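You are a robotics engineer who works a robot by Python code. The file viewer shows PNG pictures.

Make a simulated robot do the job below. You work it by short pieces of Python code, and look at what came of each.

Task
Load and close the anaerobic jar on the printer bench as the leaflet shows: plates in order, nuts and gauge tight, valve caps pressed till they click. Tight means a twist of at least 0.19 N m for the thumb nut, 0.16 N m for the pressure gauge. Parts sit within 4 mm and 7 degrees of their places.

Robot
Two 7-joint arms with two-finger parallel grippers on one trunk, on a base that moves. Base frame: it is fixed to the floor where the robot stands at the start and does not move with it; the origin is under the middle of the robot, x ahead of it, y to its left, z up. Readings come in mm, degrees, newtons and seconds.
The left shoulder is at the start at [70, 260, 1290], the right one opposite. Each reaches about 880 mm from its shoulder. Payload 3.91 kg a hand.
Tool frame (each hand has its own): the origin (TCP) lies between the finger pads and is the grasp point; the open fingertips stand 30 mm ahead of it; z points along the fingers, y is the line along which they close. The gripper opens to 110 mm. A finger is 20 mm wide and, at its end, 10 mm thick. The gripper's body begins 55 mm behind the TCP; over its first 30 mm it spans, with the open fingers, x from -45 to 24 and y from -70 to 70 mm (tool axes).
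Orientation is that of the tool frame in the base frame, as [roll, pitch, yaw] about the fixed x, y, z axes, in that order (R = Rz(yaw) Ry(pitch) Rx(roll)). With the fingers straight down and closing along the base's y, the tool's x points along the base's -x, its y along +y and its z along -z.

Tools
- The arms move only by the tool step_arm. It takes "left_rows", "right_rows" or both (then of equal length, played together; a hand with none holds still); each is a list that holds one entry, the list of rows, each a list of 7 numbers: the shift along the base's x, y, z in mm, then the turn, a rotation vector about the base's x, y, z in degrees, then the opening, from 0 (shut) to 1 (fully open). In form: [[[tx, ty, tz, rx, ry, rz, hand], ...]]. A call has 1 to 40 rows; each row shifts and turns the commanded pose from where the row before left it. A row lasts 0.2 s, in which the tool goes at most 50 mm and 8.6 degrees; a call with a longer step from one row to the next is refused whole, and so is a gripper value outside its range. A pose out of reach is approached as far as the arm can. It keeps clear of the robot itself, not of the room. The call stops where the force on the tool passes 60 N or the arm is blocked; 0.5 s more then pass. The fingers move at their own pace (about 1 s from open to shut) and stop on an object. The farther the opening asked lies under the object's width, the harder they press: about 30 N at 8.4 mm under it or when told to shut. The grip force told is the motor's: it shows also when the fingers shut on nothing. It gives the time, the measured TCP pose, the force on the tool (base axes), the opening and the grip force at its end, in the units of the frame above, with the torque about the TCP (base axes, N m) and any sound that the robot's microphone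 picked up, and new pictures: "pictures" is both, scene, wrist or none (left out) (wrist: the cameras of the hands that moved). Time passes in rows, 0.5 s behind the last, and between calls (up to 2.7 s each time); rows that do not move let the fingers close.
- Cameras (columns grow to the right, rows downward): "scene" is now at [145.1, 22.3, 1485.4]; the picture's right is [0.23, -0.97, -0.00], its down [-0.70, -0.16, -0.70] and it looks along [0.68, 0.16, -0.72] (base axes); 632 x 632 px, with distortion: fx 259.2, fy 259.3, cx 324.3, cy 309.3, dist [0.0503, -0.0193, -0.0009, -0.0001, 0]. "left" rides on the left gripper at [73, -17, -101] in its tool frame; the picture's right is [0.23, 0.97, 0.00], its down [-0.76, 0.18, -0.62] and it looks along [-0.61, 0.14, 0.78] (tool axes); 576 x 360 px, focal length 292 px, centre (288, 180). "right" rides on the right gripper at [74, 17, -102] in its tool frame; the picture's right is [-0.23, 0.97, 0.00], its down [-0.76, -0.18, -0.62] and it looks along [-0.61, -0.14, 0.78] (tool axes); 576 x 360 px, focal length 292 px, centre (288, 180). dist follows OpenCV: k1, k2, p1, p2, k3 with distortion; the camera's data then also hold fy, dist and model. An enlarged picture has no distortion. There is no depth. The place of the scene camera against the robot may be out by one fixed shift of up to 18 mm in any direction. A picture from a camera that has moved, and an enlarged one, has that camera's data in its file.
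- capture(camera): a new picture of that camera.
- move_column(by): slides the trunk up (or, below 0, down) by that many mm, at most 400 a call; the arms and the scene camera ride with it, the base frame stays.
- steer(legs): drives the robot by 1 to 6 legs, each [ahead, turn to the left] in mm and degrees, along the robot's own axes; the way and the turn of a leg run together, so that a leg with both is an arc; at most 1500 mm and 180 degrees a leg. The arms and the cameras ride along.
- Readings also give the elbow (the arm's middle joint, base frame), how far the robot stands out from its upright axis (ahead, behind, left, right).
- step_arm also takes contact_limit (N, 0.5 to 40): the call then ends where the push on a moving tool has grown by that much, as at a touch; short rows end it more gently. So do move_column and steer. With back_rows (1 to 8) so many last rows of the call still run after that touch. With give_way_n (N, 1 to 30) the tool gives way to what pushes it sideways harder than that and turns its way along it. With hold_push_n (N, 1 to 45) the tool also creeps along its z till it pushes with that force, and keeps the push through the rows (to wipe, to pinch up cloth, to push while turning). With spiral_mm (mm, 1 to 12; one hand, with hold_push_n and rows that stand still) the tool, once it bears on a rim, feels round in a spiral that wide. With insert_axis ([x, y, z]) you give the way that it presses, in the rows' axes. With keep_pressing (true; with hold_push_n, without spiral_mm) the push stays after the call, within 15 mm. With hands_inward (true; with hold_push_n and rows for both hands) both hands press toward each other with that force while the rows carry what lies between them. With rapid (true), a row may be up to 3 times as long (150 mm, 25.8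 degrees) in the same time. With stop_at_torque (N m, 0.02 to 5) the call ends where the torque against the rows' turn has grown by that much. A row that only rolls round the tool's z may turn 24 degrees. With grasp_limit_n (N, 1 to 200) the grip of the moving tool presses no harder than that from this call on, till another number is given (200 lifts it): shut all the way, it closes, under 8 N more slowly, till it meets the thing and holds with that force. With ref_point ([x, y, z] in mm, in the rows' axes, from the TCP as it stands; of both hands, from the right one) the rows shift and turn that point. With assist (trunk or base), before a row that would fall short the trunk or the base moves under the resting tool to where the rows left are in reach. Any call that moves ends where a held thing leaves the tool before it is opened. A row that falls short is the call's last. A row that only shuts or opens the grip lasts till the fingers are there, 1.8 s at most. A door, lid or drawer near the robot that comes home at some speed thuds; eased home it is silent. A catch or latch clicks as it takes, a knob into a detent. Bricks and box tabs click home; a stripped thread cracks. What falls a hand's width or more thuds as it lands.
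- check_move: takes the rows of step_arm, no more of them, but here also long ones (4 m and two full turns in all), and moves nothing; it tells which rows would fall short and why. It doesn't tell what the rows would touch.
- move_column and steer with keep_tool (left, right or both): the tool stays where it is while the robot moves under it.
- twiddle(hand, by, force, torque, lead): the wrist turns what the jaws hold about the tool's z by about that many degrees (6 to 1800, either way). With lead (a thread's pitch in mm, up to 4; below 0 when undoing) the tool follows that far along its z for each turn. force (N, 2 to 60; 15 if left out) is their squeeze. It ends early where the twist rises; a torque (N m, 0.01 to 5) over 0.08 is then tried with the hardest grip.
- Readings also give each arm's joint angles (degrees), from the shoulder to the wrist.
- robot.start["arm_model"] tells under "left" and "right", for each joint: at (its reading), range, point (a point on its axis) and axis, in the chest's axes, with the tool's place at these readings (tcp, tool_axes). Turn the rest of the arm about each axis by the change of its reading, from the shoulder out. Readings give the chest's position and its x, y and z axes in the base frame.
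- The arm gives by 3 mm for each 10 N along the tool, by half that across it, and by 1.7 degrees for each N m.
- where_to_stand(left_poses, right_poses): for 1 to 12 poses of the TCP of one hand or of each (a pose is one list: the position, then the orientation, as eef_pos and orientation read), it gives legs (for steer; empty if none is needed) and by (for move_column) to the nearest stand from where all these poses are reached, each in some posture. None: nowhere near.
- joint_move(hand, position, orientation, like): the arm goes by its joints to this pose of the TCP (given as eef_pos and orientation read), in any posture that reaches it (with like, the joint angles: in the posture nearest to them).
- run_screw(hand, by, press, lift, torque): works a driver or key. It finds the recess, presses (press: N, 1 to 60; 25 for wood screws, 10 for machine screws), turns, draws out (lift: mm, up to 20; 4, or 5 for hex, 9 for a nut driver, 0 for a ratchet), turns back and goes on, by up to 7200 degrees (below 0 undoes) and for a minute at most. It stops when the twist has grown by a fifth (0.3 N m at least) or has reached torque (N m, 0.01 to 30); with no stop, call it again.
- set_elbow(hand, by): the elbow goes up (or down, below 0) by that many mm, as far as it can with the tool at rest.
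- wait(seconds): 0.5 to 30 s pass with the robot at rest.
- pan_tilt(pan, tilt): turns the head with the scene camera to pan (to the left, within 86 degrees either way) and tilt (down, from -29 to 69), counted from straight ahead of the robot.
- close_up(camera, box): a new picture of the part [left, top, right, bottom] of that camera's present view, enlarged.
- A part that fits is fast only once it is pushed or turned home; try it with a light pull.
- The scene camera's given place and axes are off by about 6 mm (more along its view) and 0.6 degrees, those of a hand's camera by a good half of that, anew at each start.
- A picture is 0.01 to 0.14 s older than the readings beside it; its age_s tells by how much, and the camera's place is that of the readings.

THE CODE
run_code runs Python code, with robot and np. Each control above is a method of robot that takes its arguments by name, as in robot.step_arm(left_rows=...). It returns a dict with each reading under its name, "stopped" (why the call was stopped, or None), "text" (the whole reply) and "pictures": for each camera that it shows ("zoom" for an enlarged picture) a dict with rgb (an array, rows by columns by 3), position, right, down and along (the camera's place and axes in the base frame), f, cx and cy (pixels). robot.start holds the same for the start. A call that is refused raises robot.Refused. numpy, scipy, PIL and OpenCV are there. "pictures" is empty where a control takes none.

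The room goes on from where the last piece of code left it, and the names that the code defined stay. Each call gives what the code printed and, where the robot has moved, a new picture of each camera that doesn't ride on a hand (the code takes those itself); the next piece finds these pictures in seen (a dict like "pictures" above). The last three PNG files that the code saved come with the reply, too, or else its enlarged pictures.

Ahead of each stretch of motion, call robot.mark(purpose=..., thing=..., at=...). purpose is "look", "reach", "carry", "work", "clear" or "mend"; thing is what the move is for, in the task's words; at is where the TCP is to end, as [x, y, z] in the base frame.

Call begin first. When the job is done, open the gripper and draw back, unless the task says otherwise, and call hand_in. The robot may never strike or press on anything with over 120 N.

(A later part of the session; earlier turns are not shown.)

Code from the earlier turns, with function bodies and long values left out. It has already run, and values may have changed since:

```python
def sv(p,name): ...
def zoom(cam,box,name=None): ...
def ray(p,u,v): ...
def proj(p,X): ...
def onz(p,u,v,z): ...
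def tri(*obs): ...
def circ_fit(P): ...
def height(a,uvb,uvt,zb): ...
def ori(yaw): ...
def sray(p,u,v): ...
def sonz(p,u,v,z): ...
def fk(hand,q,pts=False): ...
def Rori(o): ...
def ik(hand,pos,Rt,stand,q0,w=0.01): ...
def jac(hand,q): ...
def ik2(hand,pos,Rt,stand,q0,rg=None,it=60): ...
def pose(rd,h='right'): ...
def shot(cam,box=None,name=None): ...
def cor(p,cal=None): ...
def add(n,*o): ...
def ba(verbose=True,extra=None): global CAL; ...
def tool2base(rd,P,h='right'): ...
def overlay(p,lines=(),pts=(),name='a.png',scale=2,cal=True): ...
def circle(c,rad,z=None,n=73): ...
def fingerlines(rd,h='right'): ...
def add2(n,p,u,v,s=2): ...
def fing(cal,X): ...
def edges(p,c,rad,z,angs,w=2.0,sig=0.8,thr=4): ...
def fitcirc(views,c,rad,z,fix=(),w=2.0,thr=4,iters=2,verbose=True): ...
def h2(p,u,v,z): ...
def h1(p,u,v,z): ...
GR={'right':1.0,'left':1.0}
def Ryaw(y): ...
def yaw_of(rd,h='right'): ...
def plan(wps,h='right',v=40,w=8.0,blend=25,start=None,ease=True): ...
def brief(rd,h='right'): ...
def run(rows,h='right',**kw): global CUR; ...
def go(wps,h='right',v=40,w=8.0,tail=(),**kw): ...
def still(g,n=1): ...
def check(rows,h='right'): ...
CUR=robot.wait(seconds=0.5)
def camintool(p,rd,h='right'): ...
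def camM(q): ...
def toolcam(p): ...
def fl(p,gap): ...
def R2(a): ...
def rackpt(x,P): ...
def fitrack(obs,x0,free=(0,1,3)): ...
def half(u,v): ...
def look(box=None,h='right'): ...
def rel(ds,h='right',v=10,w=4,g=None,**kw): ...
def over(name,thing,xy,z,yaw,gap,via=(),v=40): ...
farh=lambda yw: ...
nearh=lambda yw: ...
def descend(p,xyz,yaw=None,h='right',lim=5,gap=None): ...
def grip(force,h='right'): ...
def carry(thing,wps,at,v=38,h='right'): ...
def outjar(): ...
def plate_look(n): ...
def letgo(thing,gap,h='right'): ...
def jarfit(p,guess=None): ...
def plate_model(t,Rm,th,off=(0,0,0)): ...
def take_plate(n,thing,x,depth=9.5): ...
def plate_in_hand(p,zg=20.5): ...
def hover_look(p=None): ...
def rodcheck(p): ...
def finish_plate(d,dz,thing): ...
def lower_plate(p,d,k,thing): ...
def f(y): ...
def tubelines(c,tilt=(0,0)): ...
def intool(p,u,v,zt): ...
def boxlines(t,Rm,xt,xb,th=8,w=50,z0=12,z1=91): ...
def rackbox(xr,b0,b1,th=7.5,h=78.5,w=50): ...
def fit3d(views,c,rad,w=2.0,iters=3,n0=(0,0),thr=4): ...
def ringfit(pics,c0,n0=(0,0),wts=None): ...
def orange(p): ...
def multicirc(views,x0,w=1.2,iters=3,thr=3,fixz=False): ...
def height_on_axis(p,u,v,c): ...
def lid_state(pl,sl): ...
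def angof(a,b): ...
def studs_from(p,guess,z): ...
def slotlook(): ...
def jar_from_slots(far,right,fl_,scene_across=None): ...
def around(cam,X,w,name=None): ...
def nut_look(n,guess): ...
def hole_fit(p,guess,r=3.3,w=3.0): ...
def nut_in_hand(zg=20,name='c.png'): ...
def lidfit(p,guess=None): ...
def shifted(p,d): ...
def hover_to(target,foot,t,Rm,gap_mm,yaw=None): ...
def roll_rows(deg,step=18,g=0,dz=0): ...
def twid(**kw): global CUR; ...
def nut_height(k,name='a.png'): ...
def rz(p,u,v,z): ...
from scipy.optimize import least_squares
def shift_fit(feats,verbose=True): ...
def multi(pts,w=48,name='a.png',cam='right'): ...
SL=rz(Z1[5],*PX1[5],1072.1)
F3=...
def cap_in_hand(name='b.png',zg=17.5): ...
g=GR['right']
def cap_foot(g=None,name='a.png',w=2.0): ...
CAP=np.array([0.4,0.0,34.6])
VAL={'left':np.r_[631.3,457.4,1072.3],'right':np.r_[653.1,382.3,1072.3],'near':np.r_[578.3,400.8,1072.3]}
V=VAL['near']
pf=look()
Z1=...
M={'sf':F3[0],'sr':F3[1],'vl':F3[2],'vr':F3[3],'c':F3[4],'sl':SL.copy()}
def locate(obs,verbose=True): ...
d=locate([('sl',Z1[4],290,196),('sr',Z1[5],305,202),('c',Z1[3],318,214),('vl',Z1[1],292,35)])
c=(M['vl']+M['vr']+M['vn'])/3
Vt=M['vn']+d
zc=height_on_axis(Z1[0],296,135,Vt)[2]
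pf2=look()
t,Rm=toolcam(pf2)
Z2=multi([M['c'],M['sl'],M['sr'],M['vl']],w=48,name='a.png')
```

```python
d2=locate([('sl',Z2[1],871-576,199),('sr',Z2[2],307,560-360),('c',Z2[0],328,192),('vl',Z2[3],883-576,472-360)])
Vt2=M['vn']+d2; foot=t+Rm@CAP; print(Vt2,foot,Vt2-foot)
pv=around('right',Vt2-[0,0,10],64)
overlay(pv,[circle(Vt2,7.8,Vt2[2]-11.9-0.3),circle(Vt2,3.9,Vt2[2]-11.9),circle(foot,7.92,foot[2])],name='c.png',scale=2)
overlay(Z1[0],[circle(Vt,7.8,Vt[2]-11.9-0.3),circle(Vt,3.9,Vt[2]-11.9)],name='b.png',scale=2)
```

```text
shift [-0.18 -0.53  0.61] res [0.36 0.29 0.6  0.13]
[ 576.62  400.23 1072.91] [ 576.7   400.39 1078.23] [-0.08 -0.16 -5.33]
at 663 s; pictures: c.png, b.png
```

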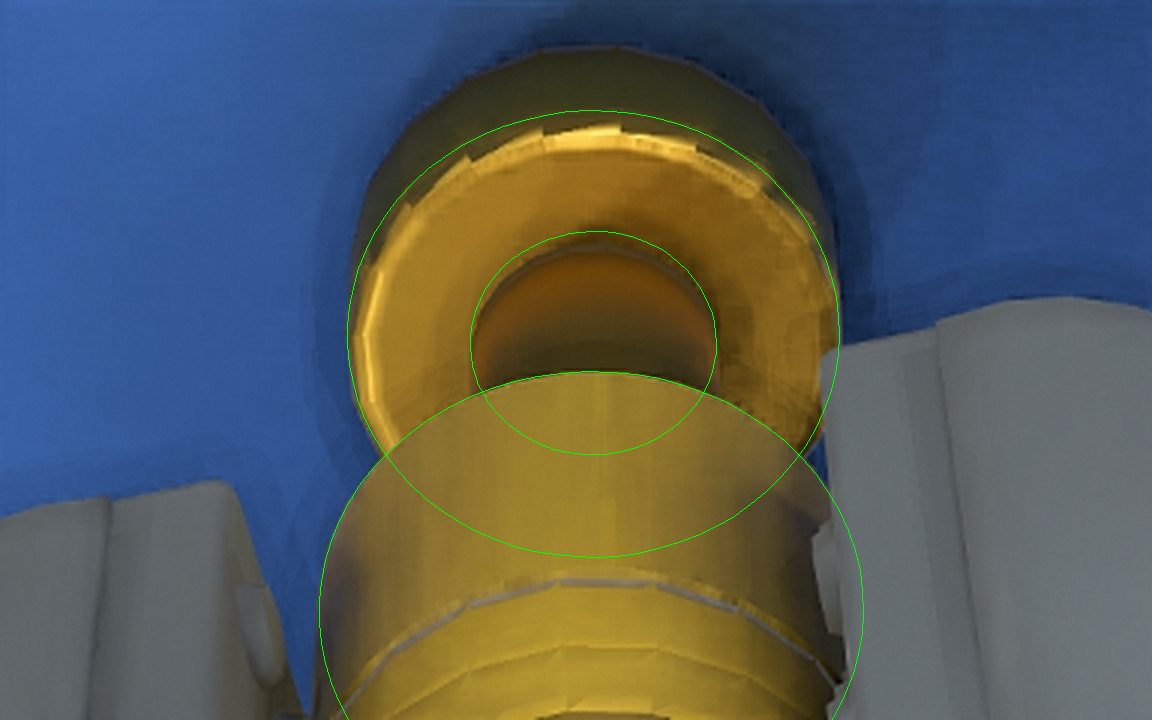

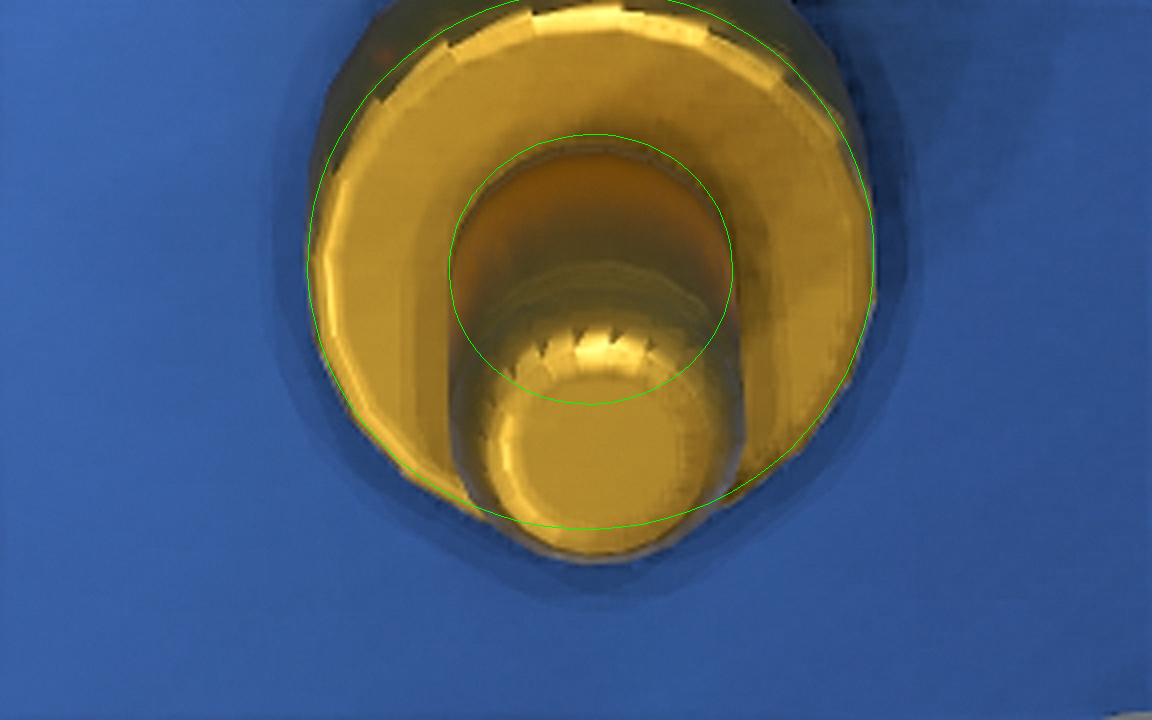

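```python
robot.mark(purpose='work',thing='valve cap',at=[575.4,400.5,1096])
rows=[[-0.05,-0.1,-2,0,0,0,0]]+[[0,0,-2.5,0,0,0,0]]*4+[[0,0,-1.5,0,0,0,0]]*9
run(rows,contact_limit=22)
pf3=look(); pv=around('right',Vt2-[0,0,6],80,'b.png'); p3=around('scene',np.r_[577,400,1070],50,'c.png')
```

```text
t=666.0 right: pos [573.8, 399.9, 1095.6] ori [-179.4, -0.4, 17.0] F [-0.8, 1.2, 16.5] T [0.01, 0.04, -0.02] gap 15.0 gf 30.3 q [99.9, -8.1, -112.3, 90.6, -65.8, 9.1, 21.1] stopped: None
   > right joints allow a turn about the tool's z of: [150.0, -210.0]
   > heard: snap
   > stops so far: 1, the hardest at 65 N
toolcam [ 574.96  398.22 1095.07] [-179.69   -0.3    16.99] gap 15.0
at 666 s; pictures: scene, b.png, c.png
```

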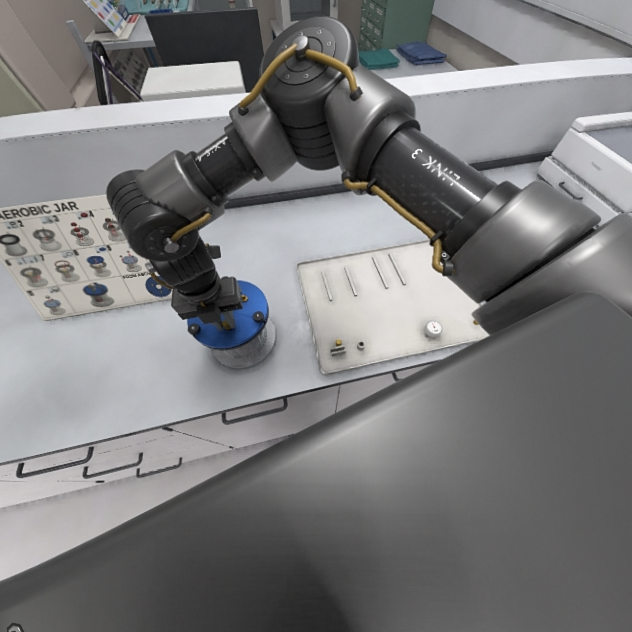

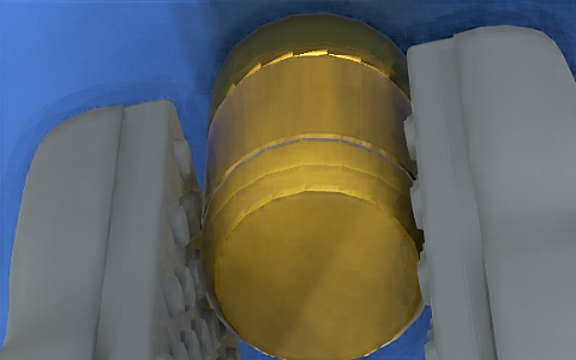

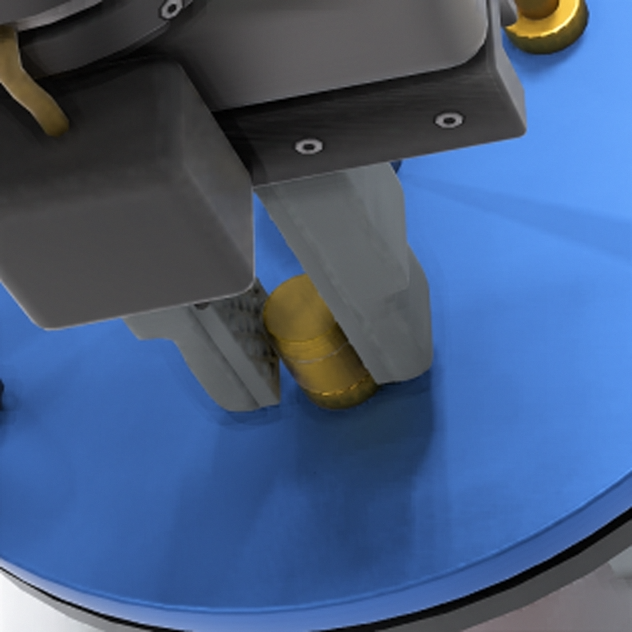

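```python
run([[0,0,2.5,0,0,0,0],[0,0,2.5,0,0,0,0],[0,0,1.3,0,0,0,0]]+still(0,3))
print(CUR['right_mean force']); pv=around('right',Vt2-[0,0,6],80,'b.png')
```

```text
t=667.3 right: pos [574.0, 400.1, 1095.6] ori [-179.7, -0.2, 17.0] F [-3.0, -1.2, 2.6] T [-0.04, 0.05, -0.02] gap 15.0 gf 30.3 q [100.0, -8.2, -112.2, 90.6, -66.0, 9.4, 21.1] stopped: None
   > right joints allow a turn about the tool's z of: [150.0, -210.0]
   > stops so far: 1, the hardest at 65 N
[-2.13, -0.66, 2.57]
at 667 s; pictures: scene, b.png
```

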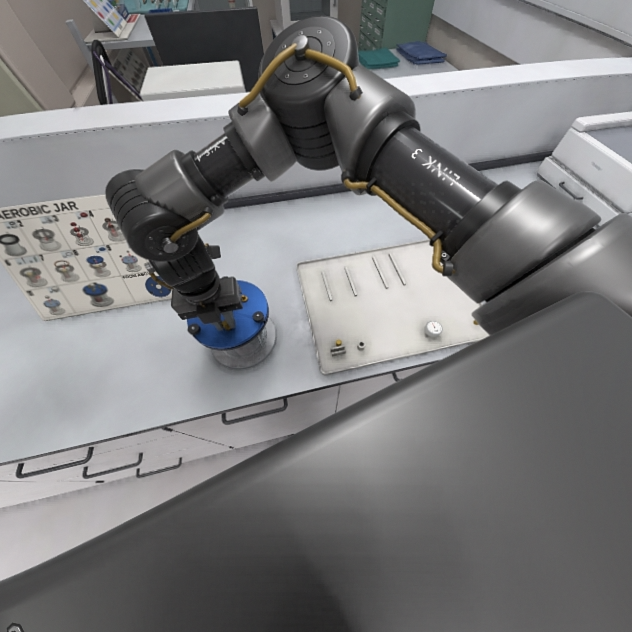

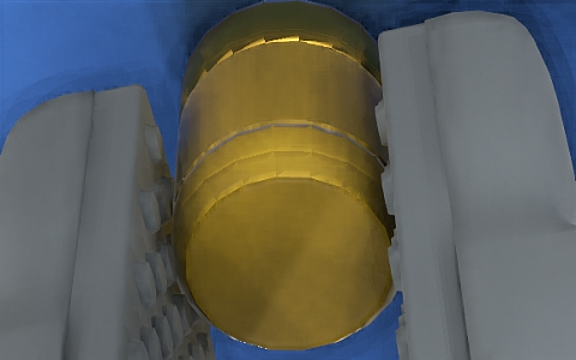

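```python
run([[0,0,2.5,0,0,0,0]]+still(0,3))
print(CUR['right_mean force']); pv=around('right',Vt2-[0,0,6],80,'b.png')
```

```text
t=668.2 right: pos [574.0, 400.1, 1095.6] ori [-179.7, -0.2, 17.0] F [-1.9, -0.6, -5.0] T [0.01, 0.04, 0.0] gap 15.0 gf 30.0 q [100.0, -8.1, -112.2, 90.7, -66.0, 9.5, 21.1] stopped: None
   > right joints allow a turn about the tool's z of: [150.0, -210.0]
   > stops so far: 1, the hardest at 65 N
[-2.65, -0.83, -4.55]
at 668 s; pictures: scene, b.png
```

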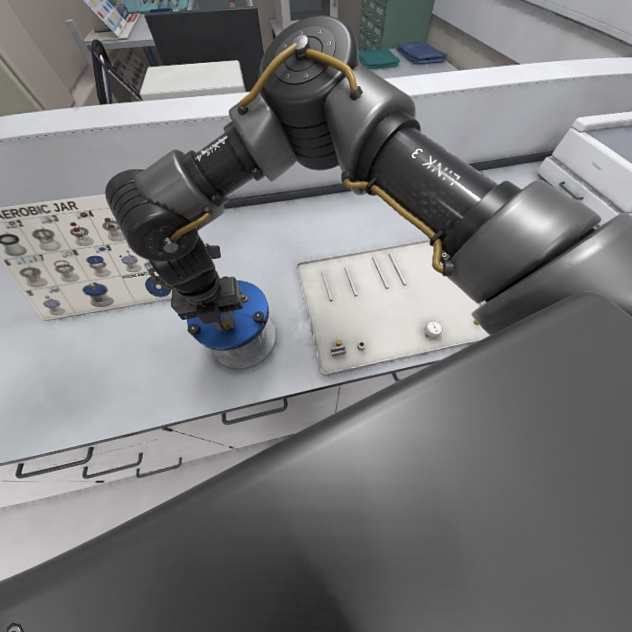

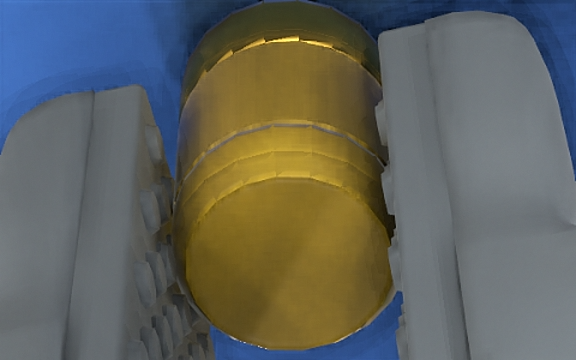

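```python
print('cap2',rz(pf,546,15,917),'stand',rz(pf,508,36,921),rz(pf,562,29,921),rz(pf,505,50,921),rz(pf,557,44,921))
letgo('valve cap',30)
ok=over('cap2','valve cap',(620,152),980,375,32,via=[([574.5,400,1135],None,30),([585,330,1140],376,31),([615,185,1060],375,32)],v=42)
p=look(); sv(p,'b.png'); pz=around('right',np.r_[620,152,912],128,'a.png'); pj=around('scene',np.r_[620,410,1060],110,'c.png')
```

```text
cap2 [619.89 151.22 917.  ] stand [599.79 181.44 921.  ] [609.37 130.83 921.  ] [586.57 177.49 921.  ] [595.56 126.98 921.  ]
t=669.2 right: pos [573.6, 401.5, 1096.4] ori [-179.7, -0.3, 17.0] F [0.0, 0.4, 0.1] T [0.0, 0.0, -0.01] gap 29.9 gf 0.0 q [100.0, -8.2, -112.2, 90.7, -66.1, 9.3, 21.2] stopped: None
   > right joints allow a turn about the tool's z of: [150.0, -210.0]
   > stops so far: 1, the hardest at 65 N
t=671.9 right: pos [622.5, 151.1, 983.0] ori [179.8, 0.2, 15.5] F [1.0, -0.1, 0.3] T [-0.02, 0.02, -0.03] gap 31.9 gf 0.1 q [87.1, 25.5, -123.1, 121.3, -61.1, -19.3, 15.3] stopped: None
   > right joints allow a turn about the tool's z of: [160.0, -190.0]
   > stops so far: 1, the hardest at 65 N
toolcam [621.71 149.17 982.91] [179.67   0.18  15.28] gap 31.9
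at 672 s; pictures: scene, b.png, a.png, c.png
```

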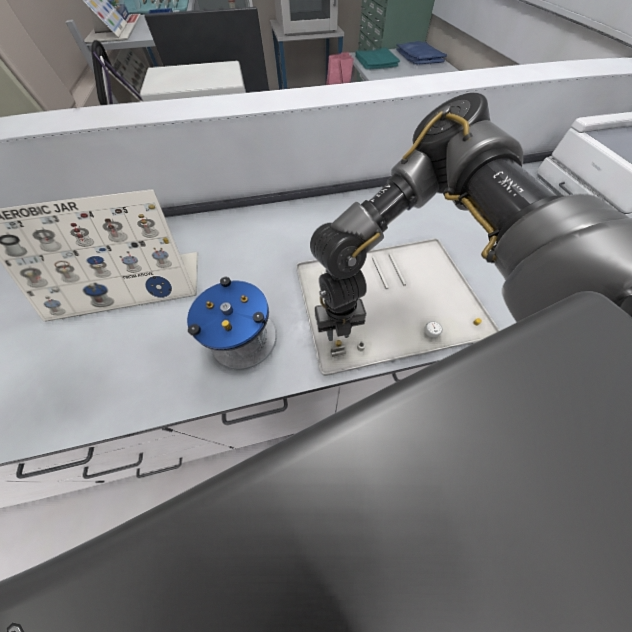

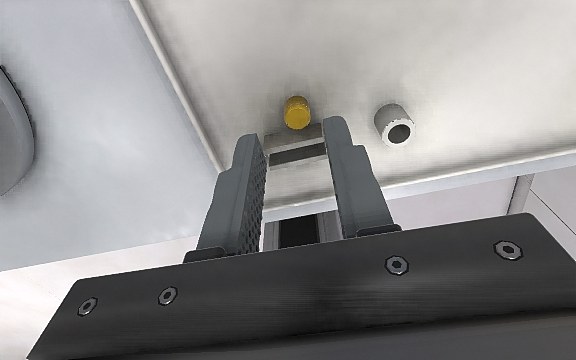

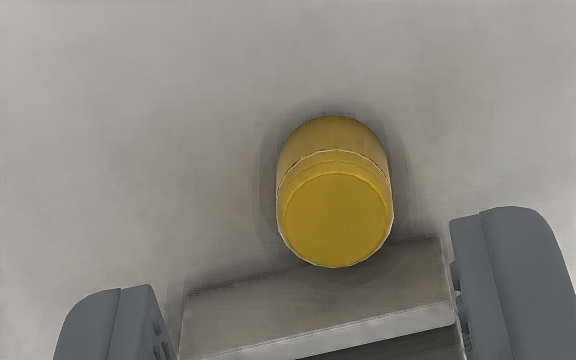

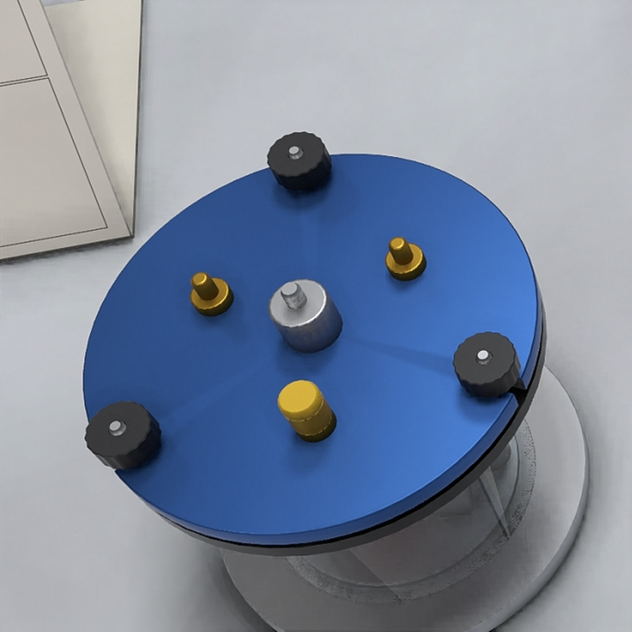

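```python
def cap_on_tray(g,name='a.png',w=80):
    p=around('right',np.r_[g[:2],912],w); t,Rm=toolcam(p); yw=np.degrees(np.arctan2(Rm[1,0],Rm[0,0]))
    x=fitcirc([(p,np.arange(yw-70,yw+70,3))],np.r_[g[:2],903.3],7.92,903.3,fix=('z','r'),w=3,iters=4,thr=1.0,verbose=False)
    x=fitcirc([(p,np.arange(yw-70,yw+70,3))],x,7.92,903.3,fix=('z',),w=1,iters=3,thr=1.0)
    overlay(p,[circle(x,x[2],903.3),circle(x,6.9,919.7),circle(x,x[2],918.5)],name=name,scale=2)
    print('in tool',Rm.T@(np.r_[x[:2],903.3]-t),'offset',x[:2]-t[:2]); return p,x
g=rz(pz,335,219,919.7); pc,xb=cap_on_tray(g,w=96)
A=rz(pz,187,292,903.3);B=rz(pz,441,237,903.3); dd=(B-A)[:2]; dd/=np.linalg.norm(dd); n=np.array([-dd[1],dd[0]])
print(A,B,np.degrees(np.arctan2(dd[1],dd[0])),(xb[:2]-A[:2])@n)
```

```text
circle [618.47 145.75   7.89 903.3 ] n [47] med 0.03
in tool [-3.78  1.99 79.64] offset [-3.25 -3.42]
[597.08 167.06 903.3 ] [607.78 128.76 903.3 ] -74.38477244174076 14.859605358868507
at 672 s; pictures: a.png
```

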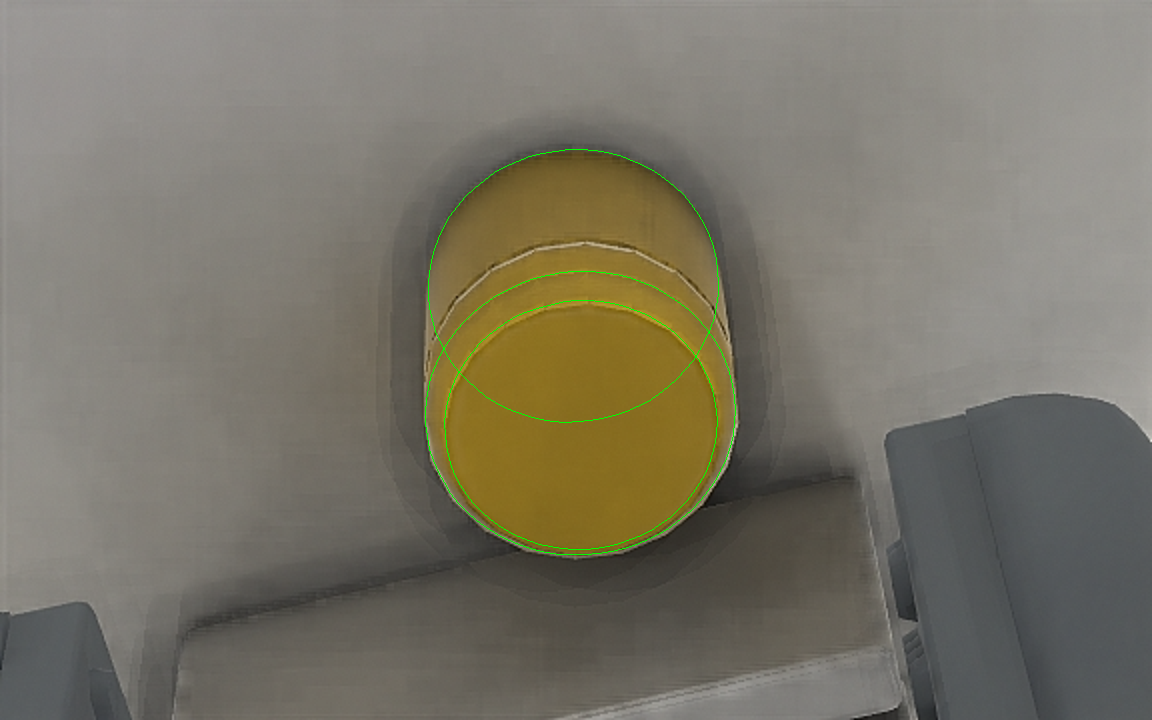

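```python
robot.mark(purpose='reach',thing='valve cap',at=[619,146,938])
descend(pc,[xb[0]+1.0,xb[1]+0.25,938.8],375.5,gap=28,lim=4)
look(); pc,xb2=cap_on_tray(xb)
```

```text
t=674.3 right: pos [617.5, 150.3, 937.9] ori [-179.7, 0.0, 15.4] F [0.3, -0.2, 0.1] T [0.0, 0.01, -0.02] gap 28.0 gf 0.1 q [80.9, 25.4, -124.1, 116.0, -57.8, -23.4, 10.1] stopped: None
   > right joints allow a turn about the tool's z of: [160.0, -180.0]
   > stops so far: 1, the hardest at 65 N
toolcam [618.58 149.4  937.42] [-179.84    0.01   15.27] gap 28.0
circle [619.08 147.52   7.89 903.3 ] n [44] med 0.02
in tool [-0.01  2.04 34.12] offset [ 0.49 -1.88]
at 674 s; pictures: scene, a.png
```

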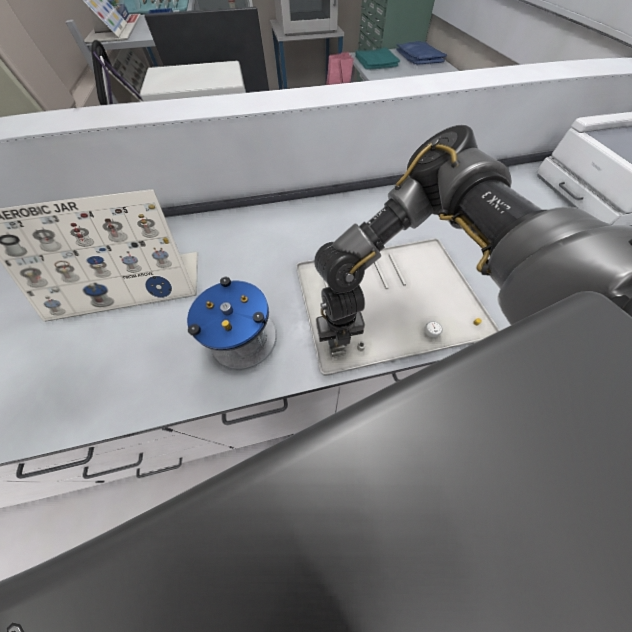

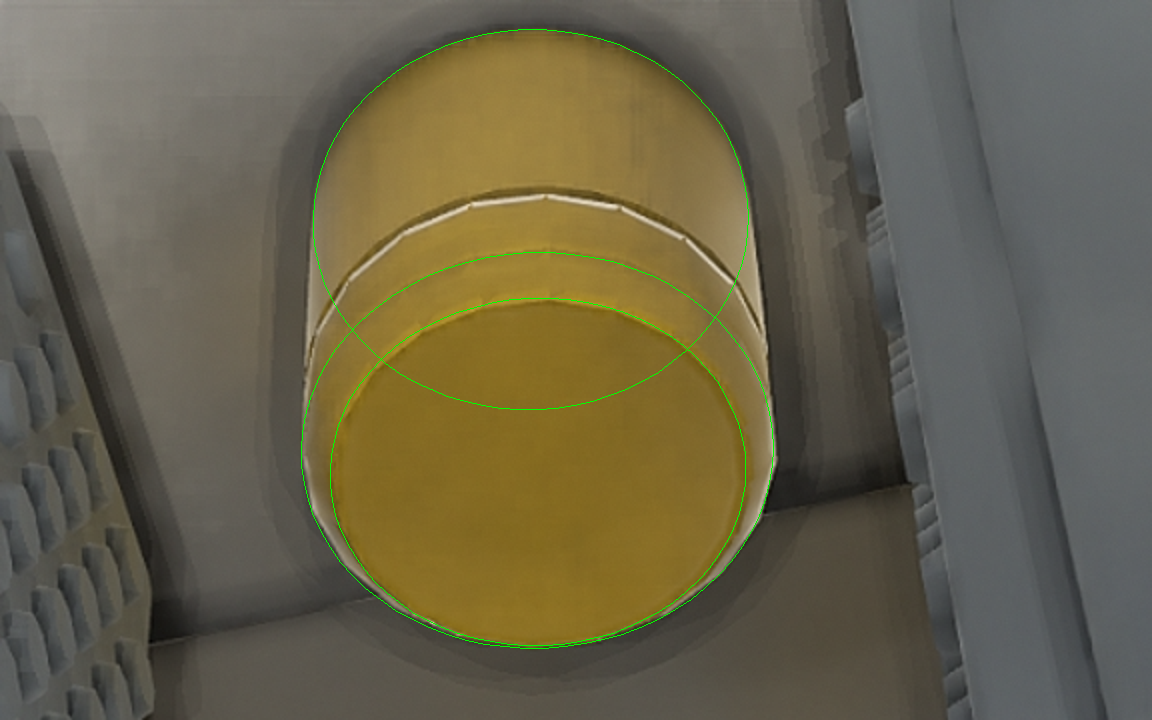

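```python
g=GR['right']
run([[0.5,-1.9,0,0,0,0,g],[0,0,0,0,0,0,g],[0,0,0,0,0,0,0],[0,0,0,0,0,0,0]],grasp_limit_n=30)
t,Rm=toolcam(look()); CAP=cap_foot([0,0,(t[2]-903.3+34.12)/2])
```

```text
t=675.7 right: pos [618.0, 147.6, 937.4] ori [-179.7, 0.0, 15.4] F [0.7, -0.1, -0.1] T [0.01, 0.01, 0.02] gap 14.8 gf 29.5 q [80.9, 25.7, -124.1, 116.1, -57.7, -23.5, 9.8] stopped: None
   > right joints allow a turn about the tool's z of: [160.0, -180.0]
   > stops so far: 1, the hardest at 65 N
toolcam [618.65 147.13 937.01] [-179.9    -0.07   15.28] gap 14.8
circle [618.7  147.2    7.92 903.09] n [37] med 0.02
cap foot in tool [ 0.03  0.01 33.91]
at 676 s; pictures: scene, a.png
```

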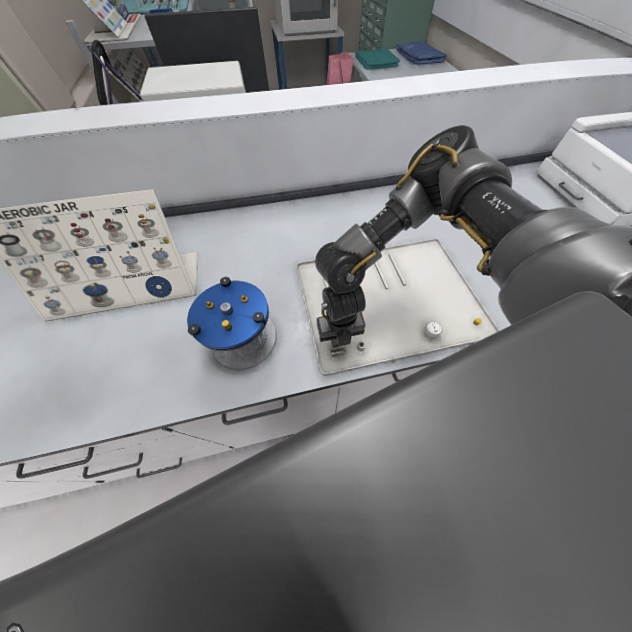

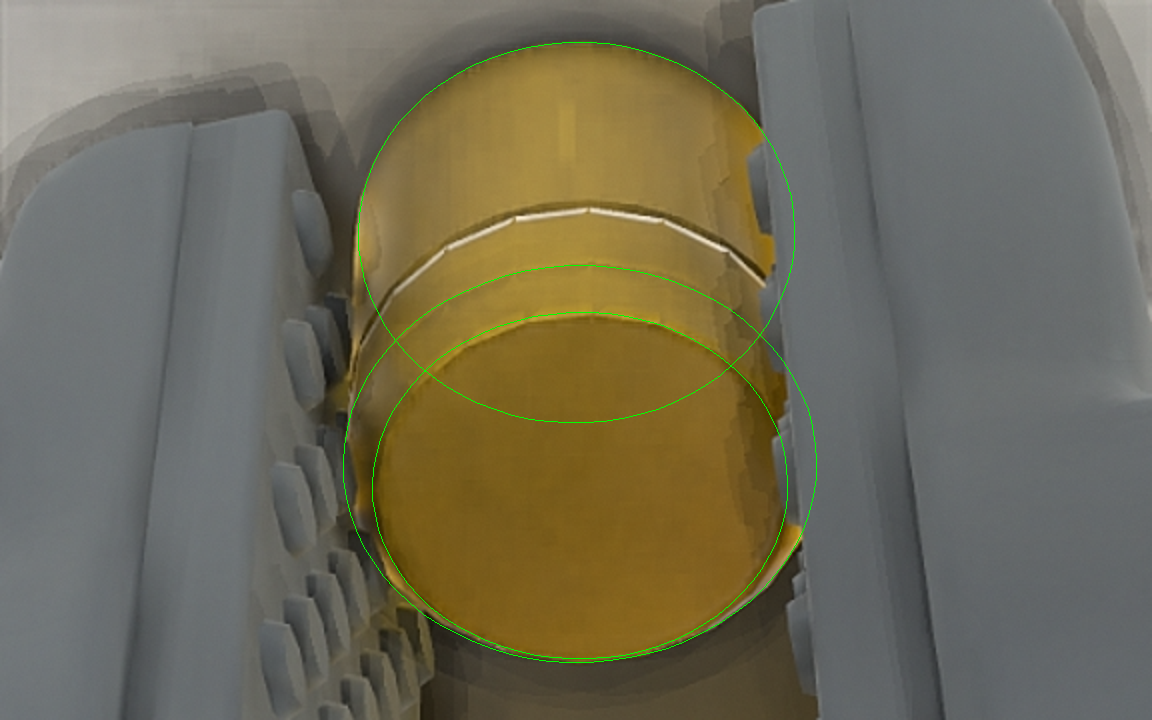

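```python
V=M['vl']
robot.mark(purpose='carry',thing='valve cap',at=[float(V[0]),float(V[1]),1096])
t,Rm=toolcam(shot('right'))
rows=plan([([621,147.5,990],None,0),([630,235,1125],395,0),([632,415,1155],432,0),([V[0],V[1],1140],437,0)],v=40,start=(t,Rm))
rows+=[[0,0,-8,0,0,0,0],[0,0,-8,0,0,0,0],[0,0,-5,0,0,0,0],[0,0,-3,0,0,0,0]]
ck=robot.check_move(right_rows=[rows])['text']; print(ck)
if 'every row is in reach' in ck:
    run(rows)
    pf2=look(); t,Rm=toolcam(pf2); print('foot',t+Rm@CAP); sv(pf2,'b.png')
    Z2=multi([M['sf'],M['sl'],M['vr'],M['vl']-[0,0,12]],w=48,name='a.png')
```

```text
every row is in reach
t=679.5 right: pos [631.0, 456.8, 1114.8] ori [-179.8, -0.4, 77.2] F [-0.5, -0.5, 0.9] T [0.01, -0.01, 0.01] gap 14.8 gf 29.6 q [103.5, -15.0, -120.4, 69.0, -61.7, 23.9, -51.4] stopped: None
   > right joints allow a turn about the tool's z of: [230.0, -120.0]
   > stops so far: 1, the hardest at 65 N
toolcam [ 632.24  455.37 1115.62] [-179.9    -0.29   76.97] gap 14.8
foot [ 632.24  455.57 1081.7 ]
at 680 s; pictures: scene, b.png, a.png
```

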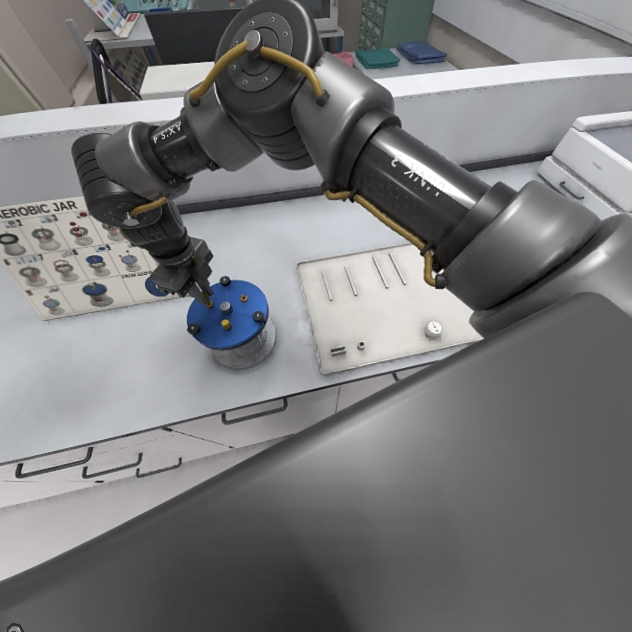

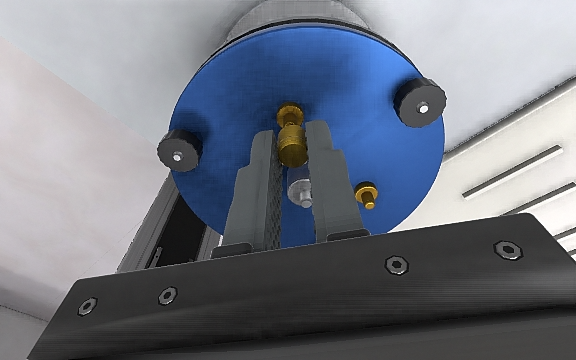

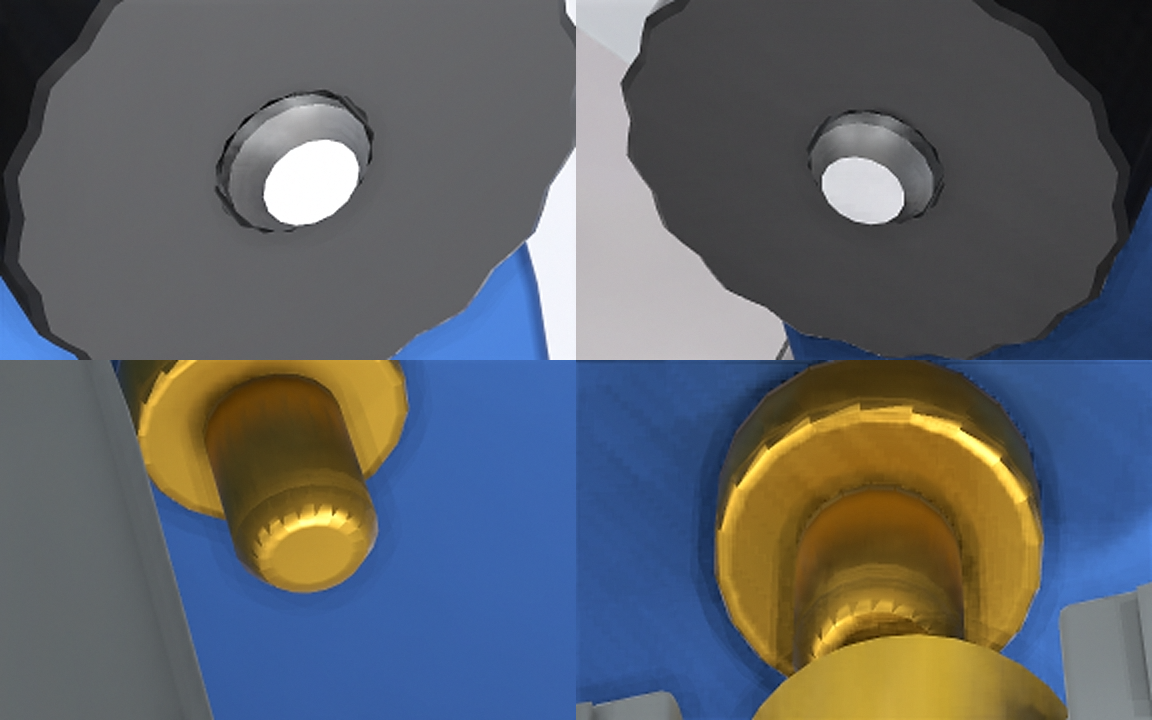

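```python
d2=locate([('sf',Z2[0],312,182),('sl',Z2[1],863-576,190),('vr',Z2[2],311,552-360)])
Vt2=M['vl']+d2; foot=t+Rm@CAP; print(Vt2,foot,Vt2-foot)
pv=Z2[3]
overlay(pv,[circle(Vt2,7.8,Vt2[2]-11.9-0.3),circle(Vt2,3.9,Vt2[2]-11.9),circle(foot,7.92,foot[2]),circle(Vt2,2.2,Vt2[2])],name='c.png',scale=2)
```

```text
shift [0.44 0.56 1.22] res [0.18 0.1  0.17]
[ 631.68  458.01 1073.52] [ 632.24  455.57 1081.7 ] [-0.56  2.44 -8.18]
at 680 s; pictures: c.png
```

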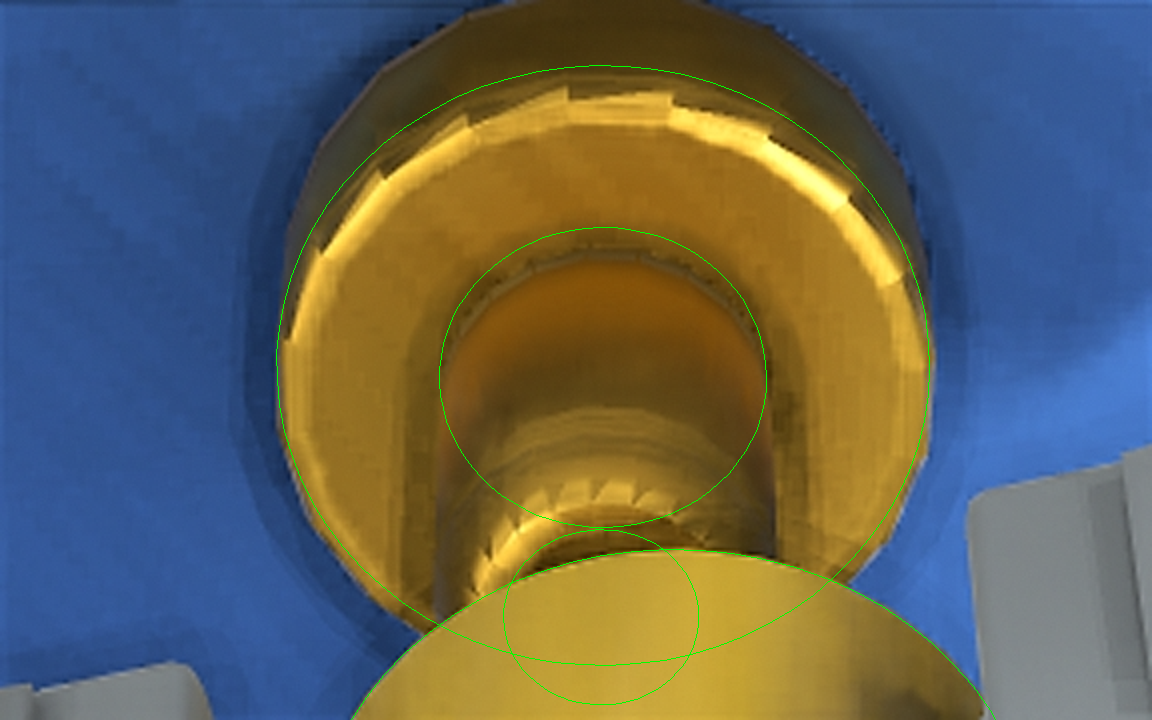

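```python
robot.mark(purpose='work',thing='valve cap',at=[630.5,459.2,1095])
rows=[[-0.56,2.44,-1.5,0,0,0,0],[0,0,-2,0,0,0,0]]+[[0,0,-2.3,0,0,0,0]]*5+[[0,0,-1.5,0,0,0,0]]*9
run(rows,contact_limit=22)
pf3=look(); pv=around('right',Vt2-[0,0,3],80,'b.png')
```

```text
t=683.0 right: pos [629.4, 458.4, 1095.0] ori [180.0, -0.5, 77.1] F [-0.1, -0.6, 12.1] T [-0.06, -0.01, 0.04] gap 14.8 gf 30.2 q [101.1, -15.9, -121.8, 67.1, -60.7, 22.7, -51.8] stopped: None
   > right joints allow a turn about the tool's z of: [240.0, -140.0]
   > heard: snap
   > stops so far: 1, the hardest at 65 N
toolcam [ 631.85  456.99 1094.9 ] [179.9   -0.49  77.04] gap 14.8
at 683 s; pictures: scene, b.png
```

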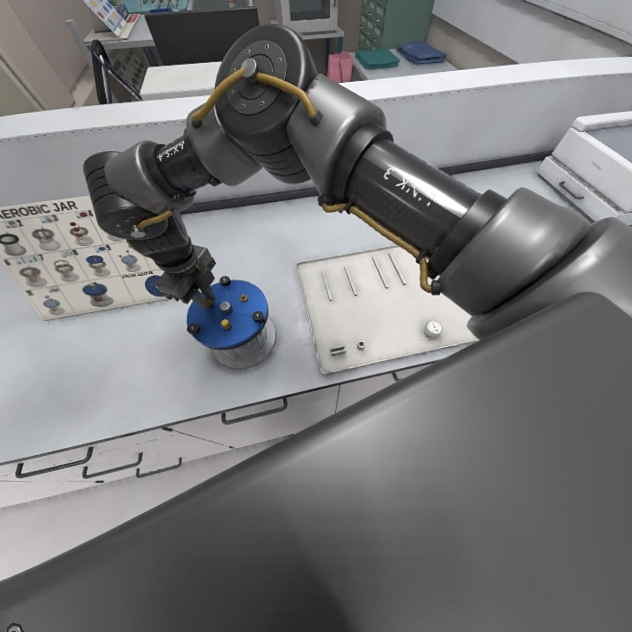

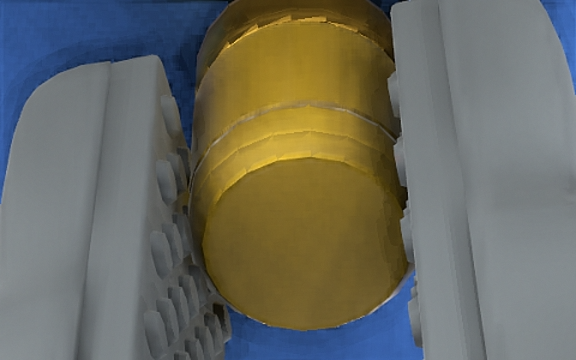

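```python
run([[0,0,2.3,0,0,0,0],[0,0,2.3,0,0,0,0],[0,0,2.0,0,0,0,0]]+still(0,3))
print(CUR['right_mean force']); pv=around('right',Vt2-[0,0,3],80,'b.png')
t,Rm=toolcam(shot('right'))
for yw in (316,290,345):
    rows=plan([([631.5,457,1135],None,30),([650,390,1145],425,31),([715,-190,1060],yw+8,32),([715,-249,980],yw,32),([715,-249,937],yw,32)],v=42,start=(t,Rm))
    print(yw,len(rows),robot.check_move(right_rows=[rows[:40]])['text'])
```

```text
t=684.2 right: pos [629.6, 458.6, 1095.0] ori [-179.7, -0.4, 77.3] F [-3.0, -0.6, -2.2] T [-0.01, 0.05, -0.01] gap 14.8 gf 29.3 q [101.2, -15.8, -121.7, 67.2, -60.8, 23.0, -52.0] stopped: None
   > right joints allow a turn about the tool's z of: [240.0, -110.0]
   > stops so far: 1, the hardest at 65 N
[-2.46, -1.02, -1.12]
316 22 every row is in reach
290 24 every row is in reach
345 22 every row is in reach
at 684 s; pictures: scene, b.png
```

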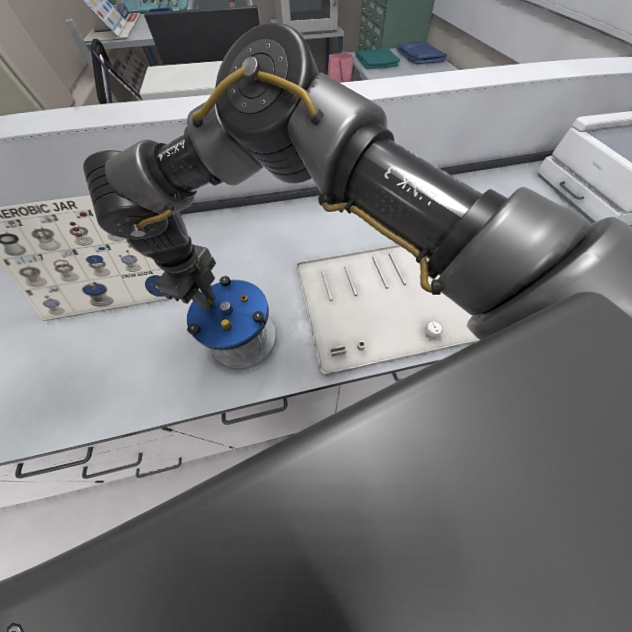

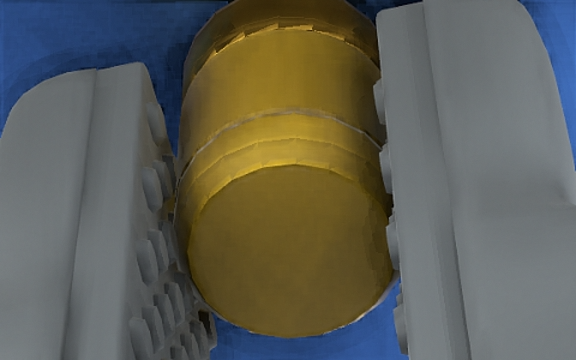

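```python
run([[0,0,1.2,0,0,0,0]]+still(0,2)); print(CUR['right_mean force'])
if CUR['right_mean force'][2]<-2 and CUR['right_eef_pos'][2]<1096:
    letgo('valve cap',30)
    ok=over('cap3','valve cap',(715,-249),982,316,32,via=[([631.5,457,1138],None,30),([650,390,1148],425,31),([715,-190,1060],324,32)],v=42)
    p=look(); sv(p,'b.png'); pj=around('scene',np.r_[620,410,1060],110,'c.png'); pz=around('right',np.r_[715,-249,912],128,'a.png')
```

```text
t=684.9 right: pos [629.6, 458.7, 1095.0] ori [-179.6, 0.0, 77.1] F [-1.6, -3.6, -4.7] T [0.0, 0.0, -0.03] gap 14.8 gf 30.2 q [101.2, -16.0, -121.7, 67.0, -60.9, 23.1, -52.0] stopped: None
   > right joints allow a turn about the tool's z of: [240.0, -110.0]
   > stops so far: 1, the hardest at 65 N
[-1.44, -2.7, -4.53]
t=686.1 right: pos [630.7, 458.1, 1094.3] ori [-179.9, -0.3, 77.1] F [0.3, 0.9, -0.2] T [0.02, 0.02, 0.01] gap 29.9 gf 0.0 q [101.2, -15.9, -121.6, 67.2, -60.8, 22.9, -51.9] stopped: None
   > right joints allow a turn about the tool's z of: [240.0, -110.0]
   > stops so far: 1, the hardest at 65 N
t=690.8 right: pos [713.7, -243.2, 982.5] ori [-179.6, 0.3, -43.6] F [-0.2, 0.0, -0.7] T [-0.01, 0.0, -0.02] gap 31.7 gf 0.1 q [98.1, 92.8, -131.3, 108.4, -58.0, -10.0, -4.4] stopped: None
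   > right joints allow a turn about the tool's z of: [170.0, -160.0]
   > stops so far: 1, the hardest at 65 N
toolcam [ 714.67 -244.91  982.34] [-179.79    0.39  -43.83] gap 31.7
at 691 s; pictures: scene, b.png, c.png, a.png
```

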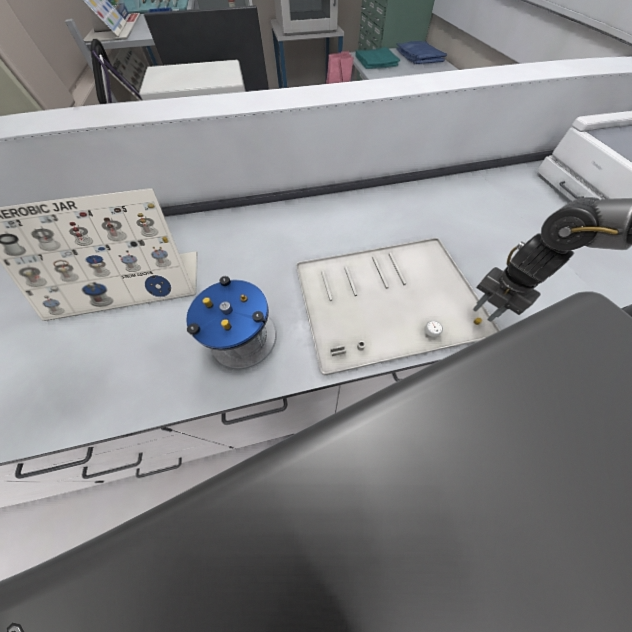

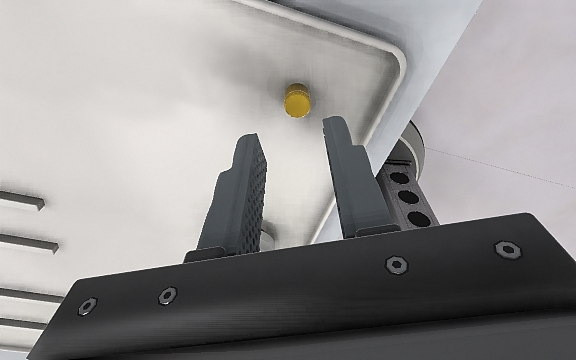

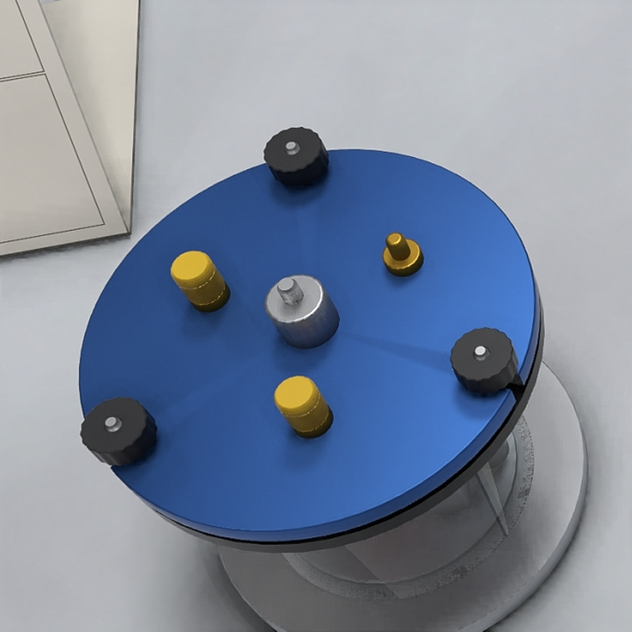

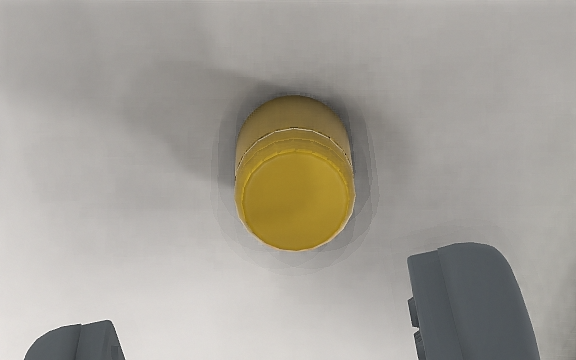

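```python
g=rz(pz,295,200,919.7); pc,xb=cap_on_tray(g,w=96)
robot.mark(purpose='reach',thing='valve cap',at=[float(xb[0]),float(xb[1]),938])
descend(pc,[xb[0],xb[1],938.5],316,gap=30,lim=4)
look(); pc,xb2=cap_on_tray(xb,name='b.png')
```

```text
circle [ 714.93 -250.17    7.8   903.3 ] n [47] med 0.07
in tool [ 4.37  3.91 79.  ] offset [ 0.26 -5.26]
t=693.3 right: pos [716.1, -252.0, 938.8] ori [-179.9, -0.1, -43.6] F [0.3, -0.7, 0.0] T [-0.01, 0.0, 0.0] gap 29.7 gf 0.1 q [90.4, 88.0, -135.2, 103.3, -46.0, -9.3, -5.6] stopped: None
   > right joints allow a turn about the tool's z of: [170.0, -160.0]
   > stops so far: 1, the hardest at 65 N
toolcam [ 717.29 -254.65  939.37] [-179.98    0.    -43.81] gap 29.7
circle [ 715.34 -251.07    8.04  903.3 ] n [40] med 0.0
in tool [-3.88 -1.22 36.07] offset [-1.95  3.58]
at 693 s; pictures: scene, a.png, b.png
```

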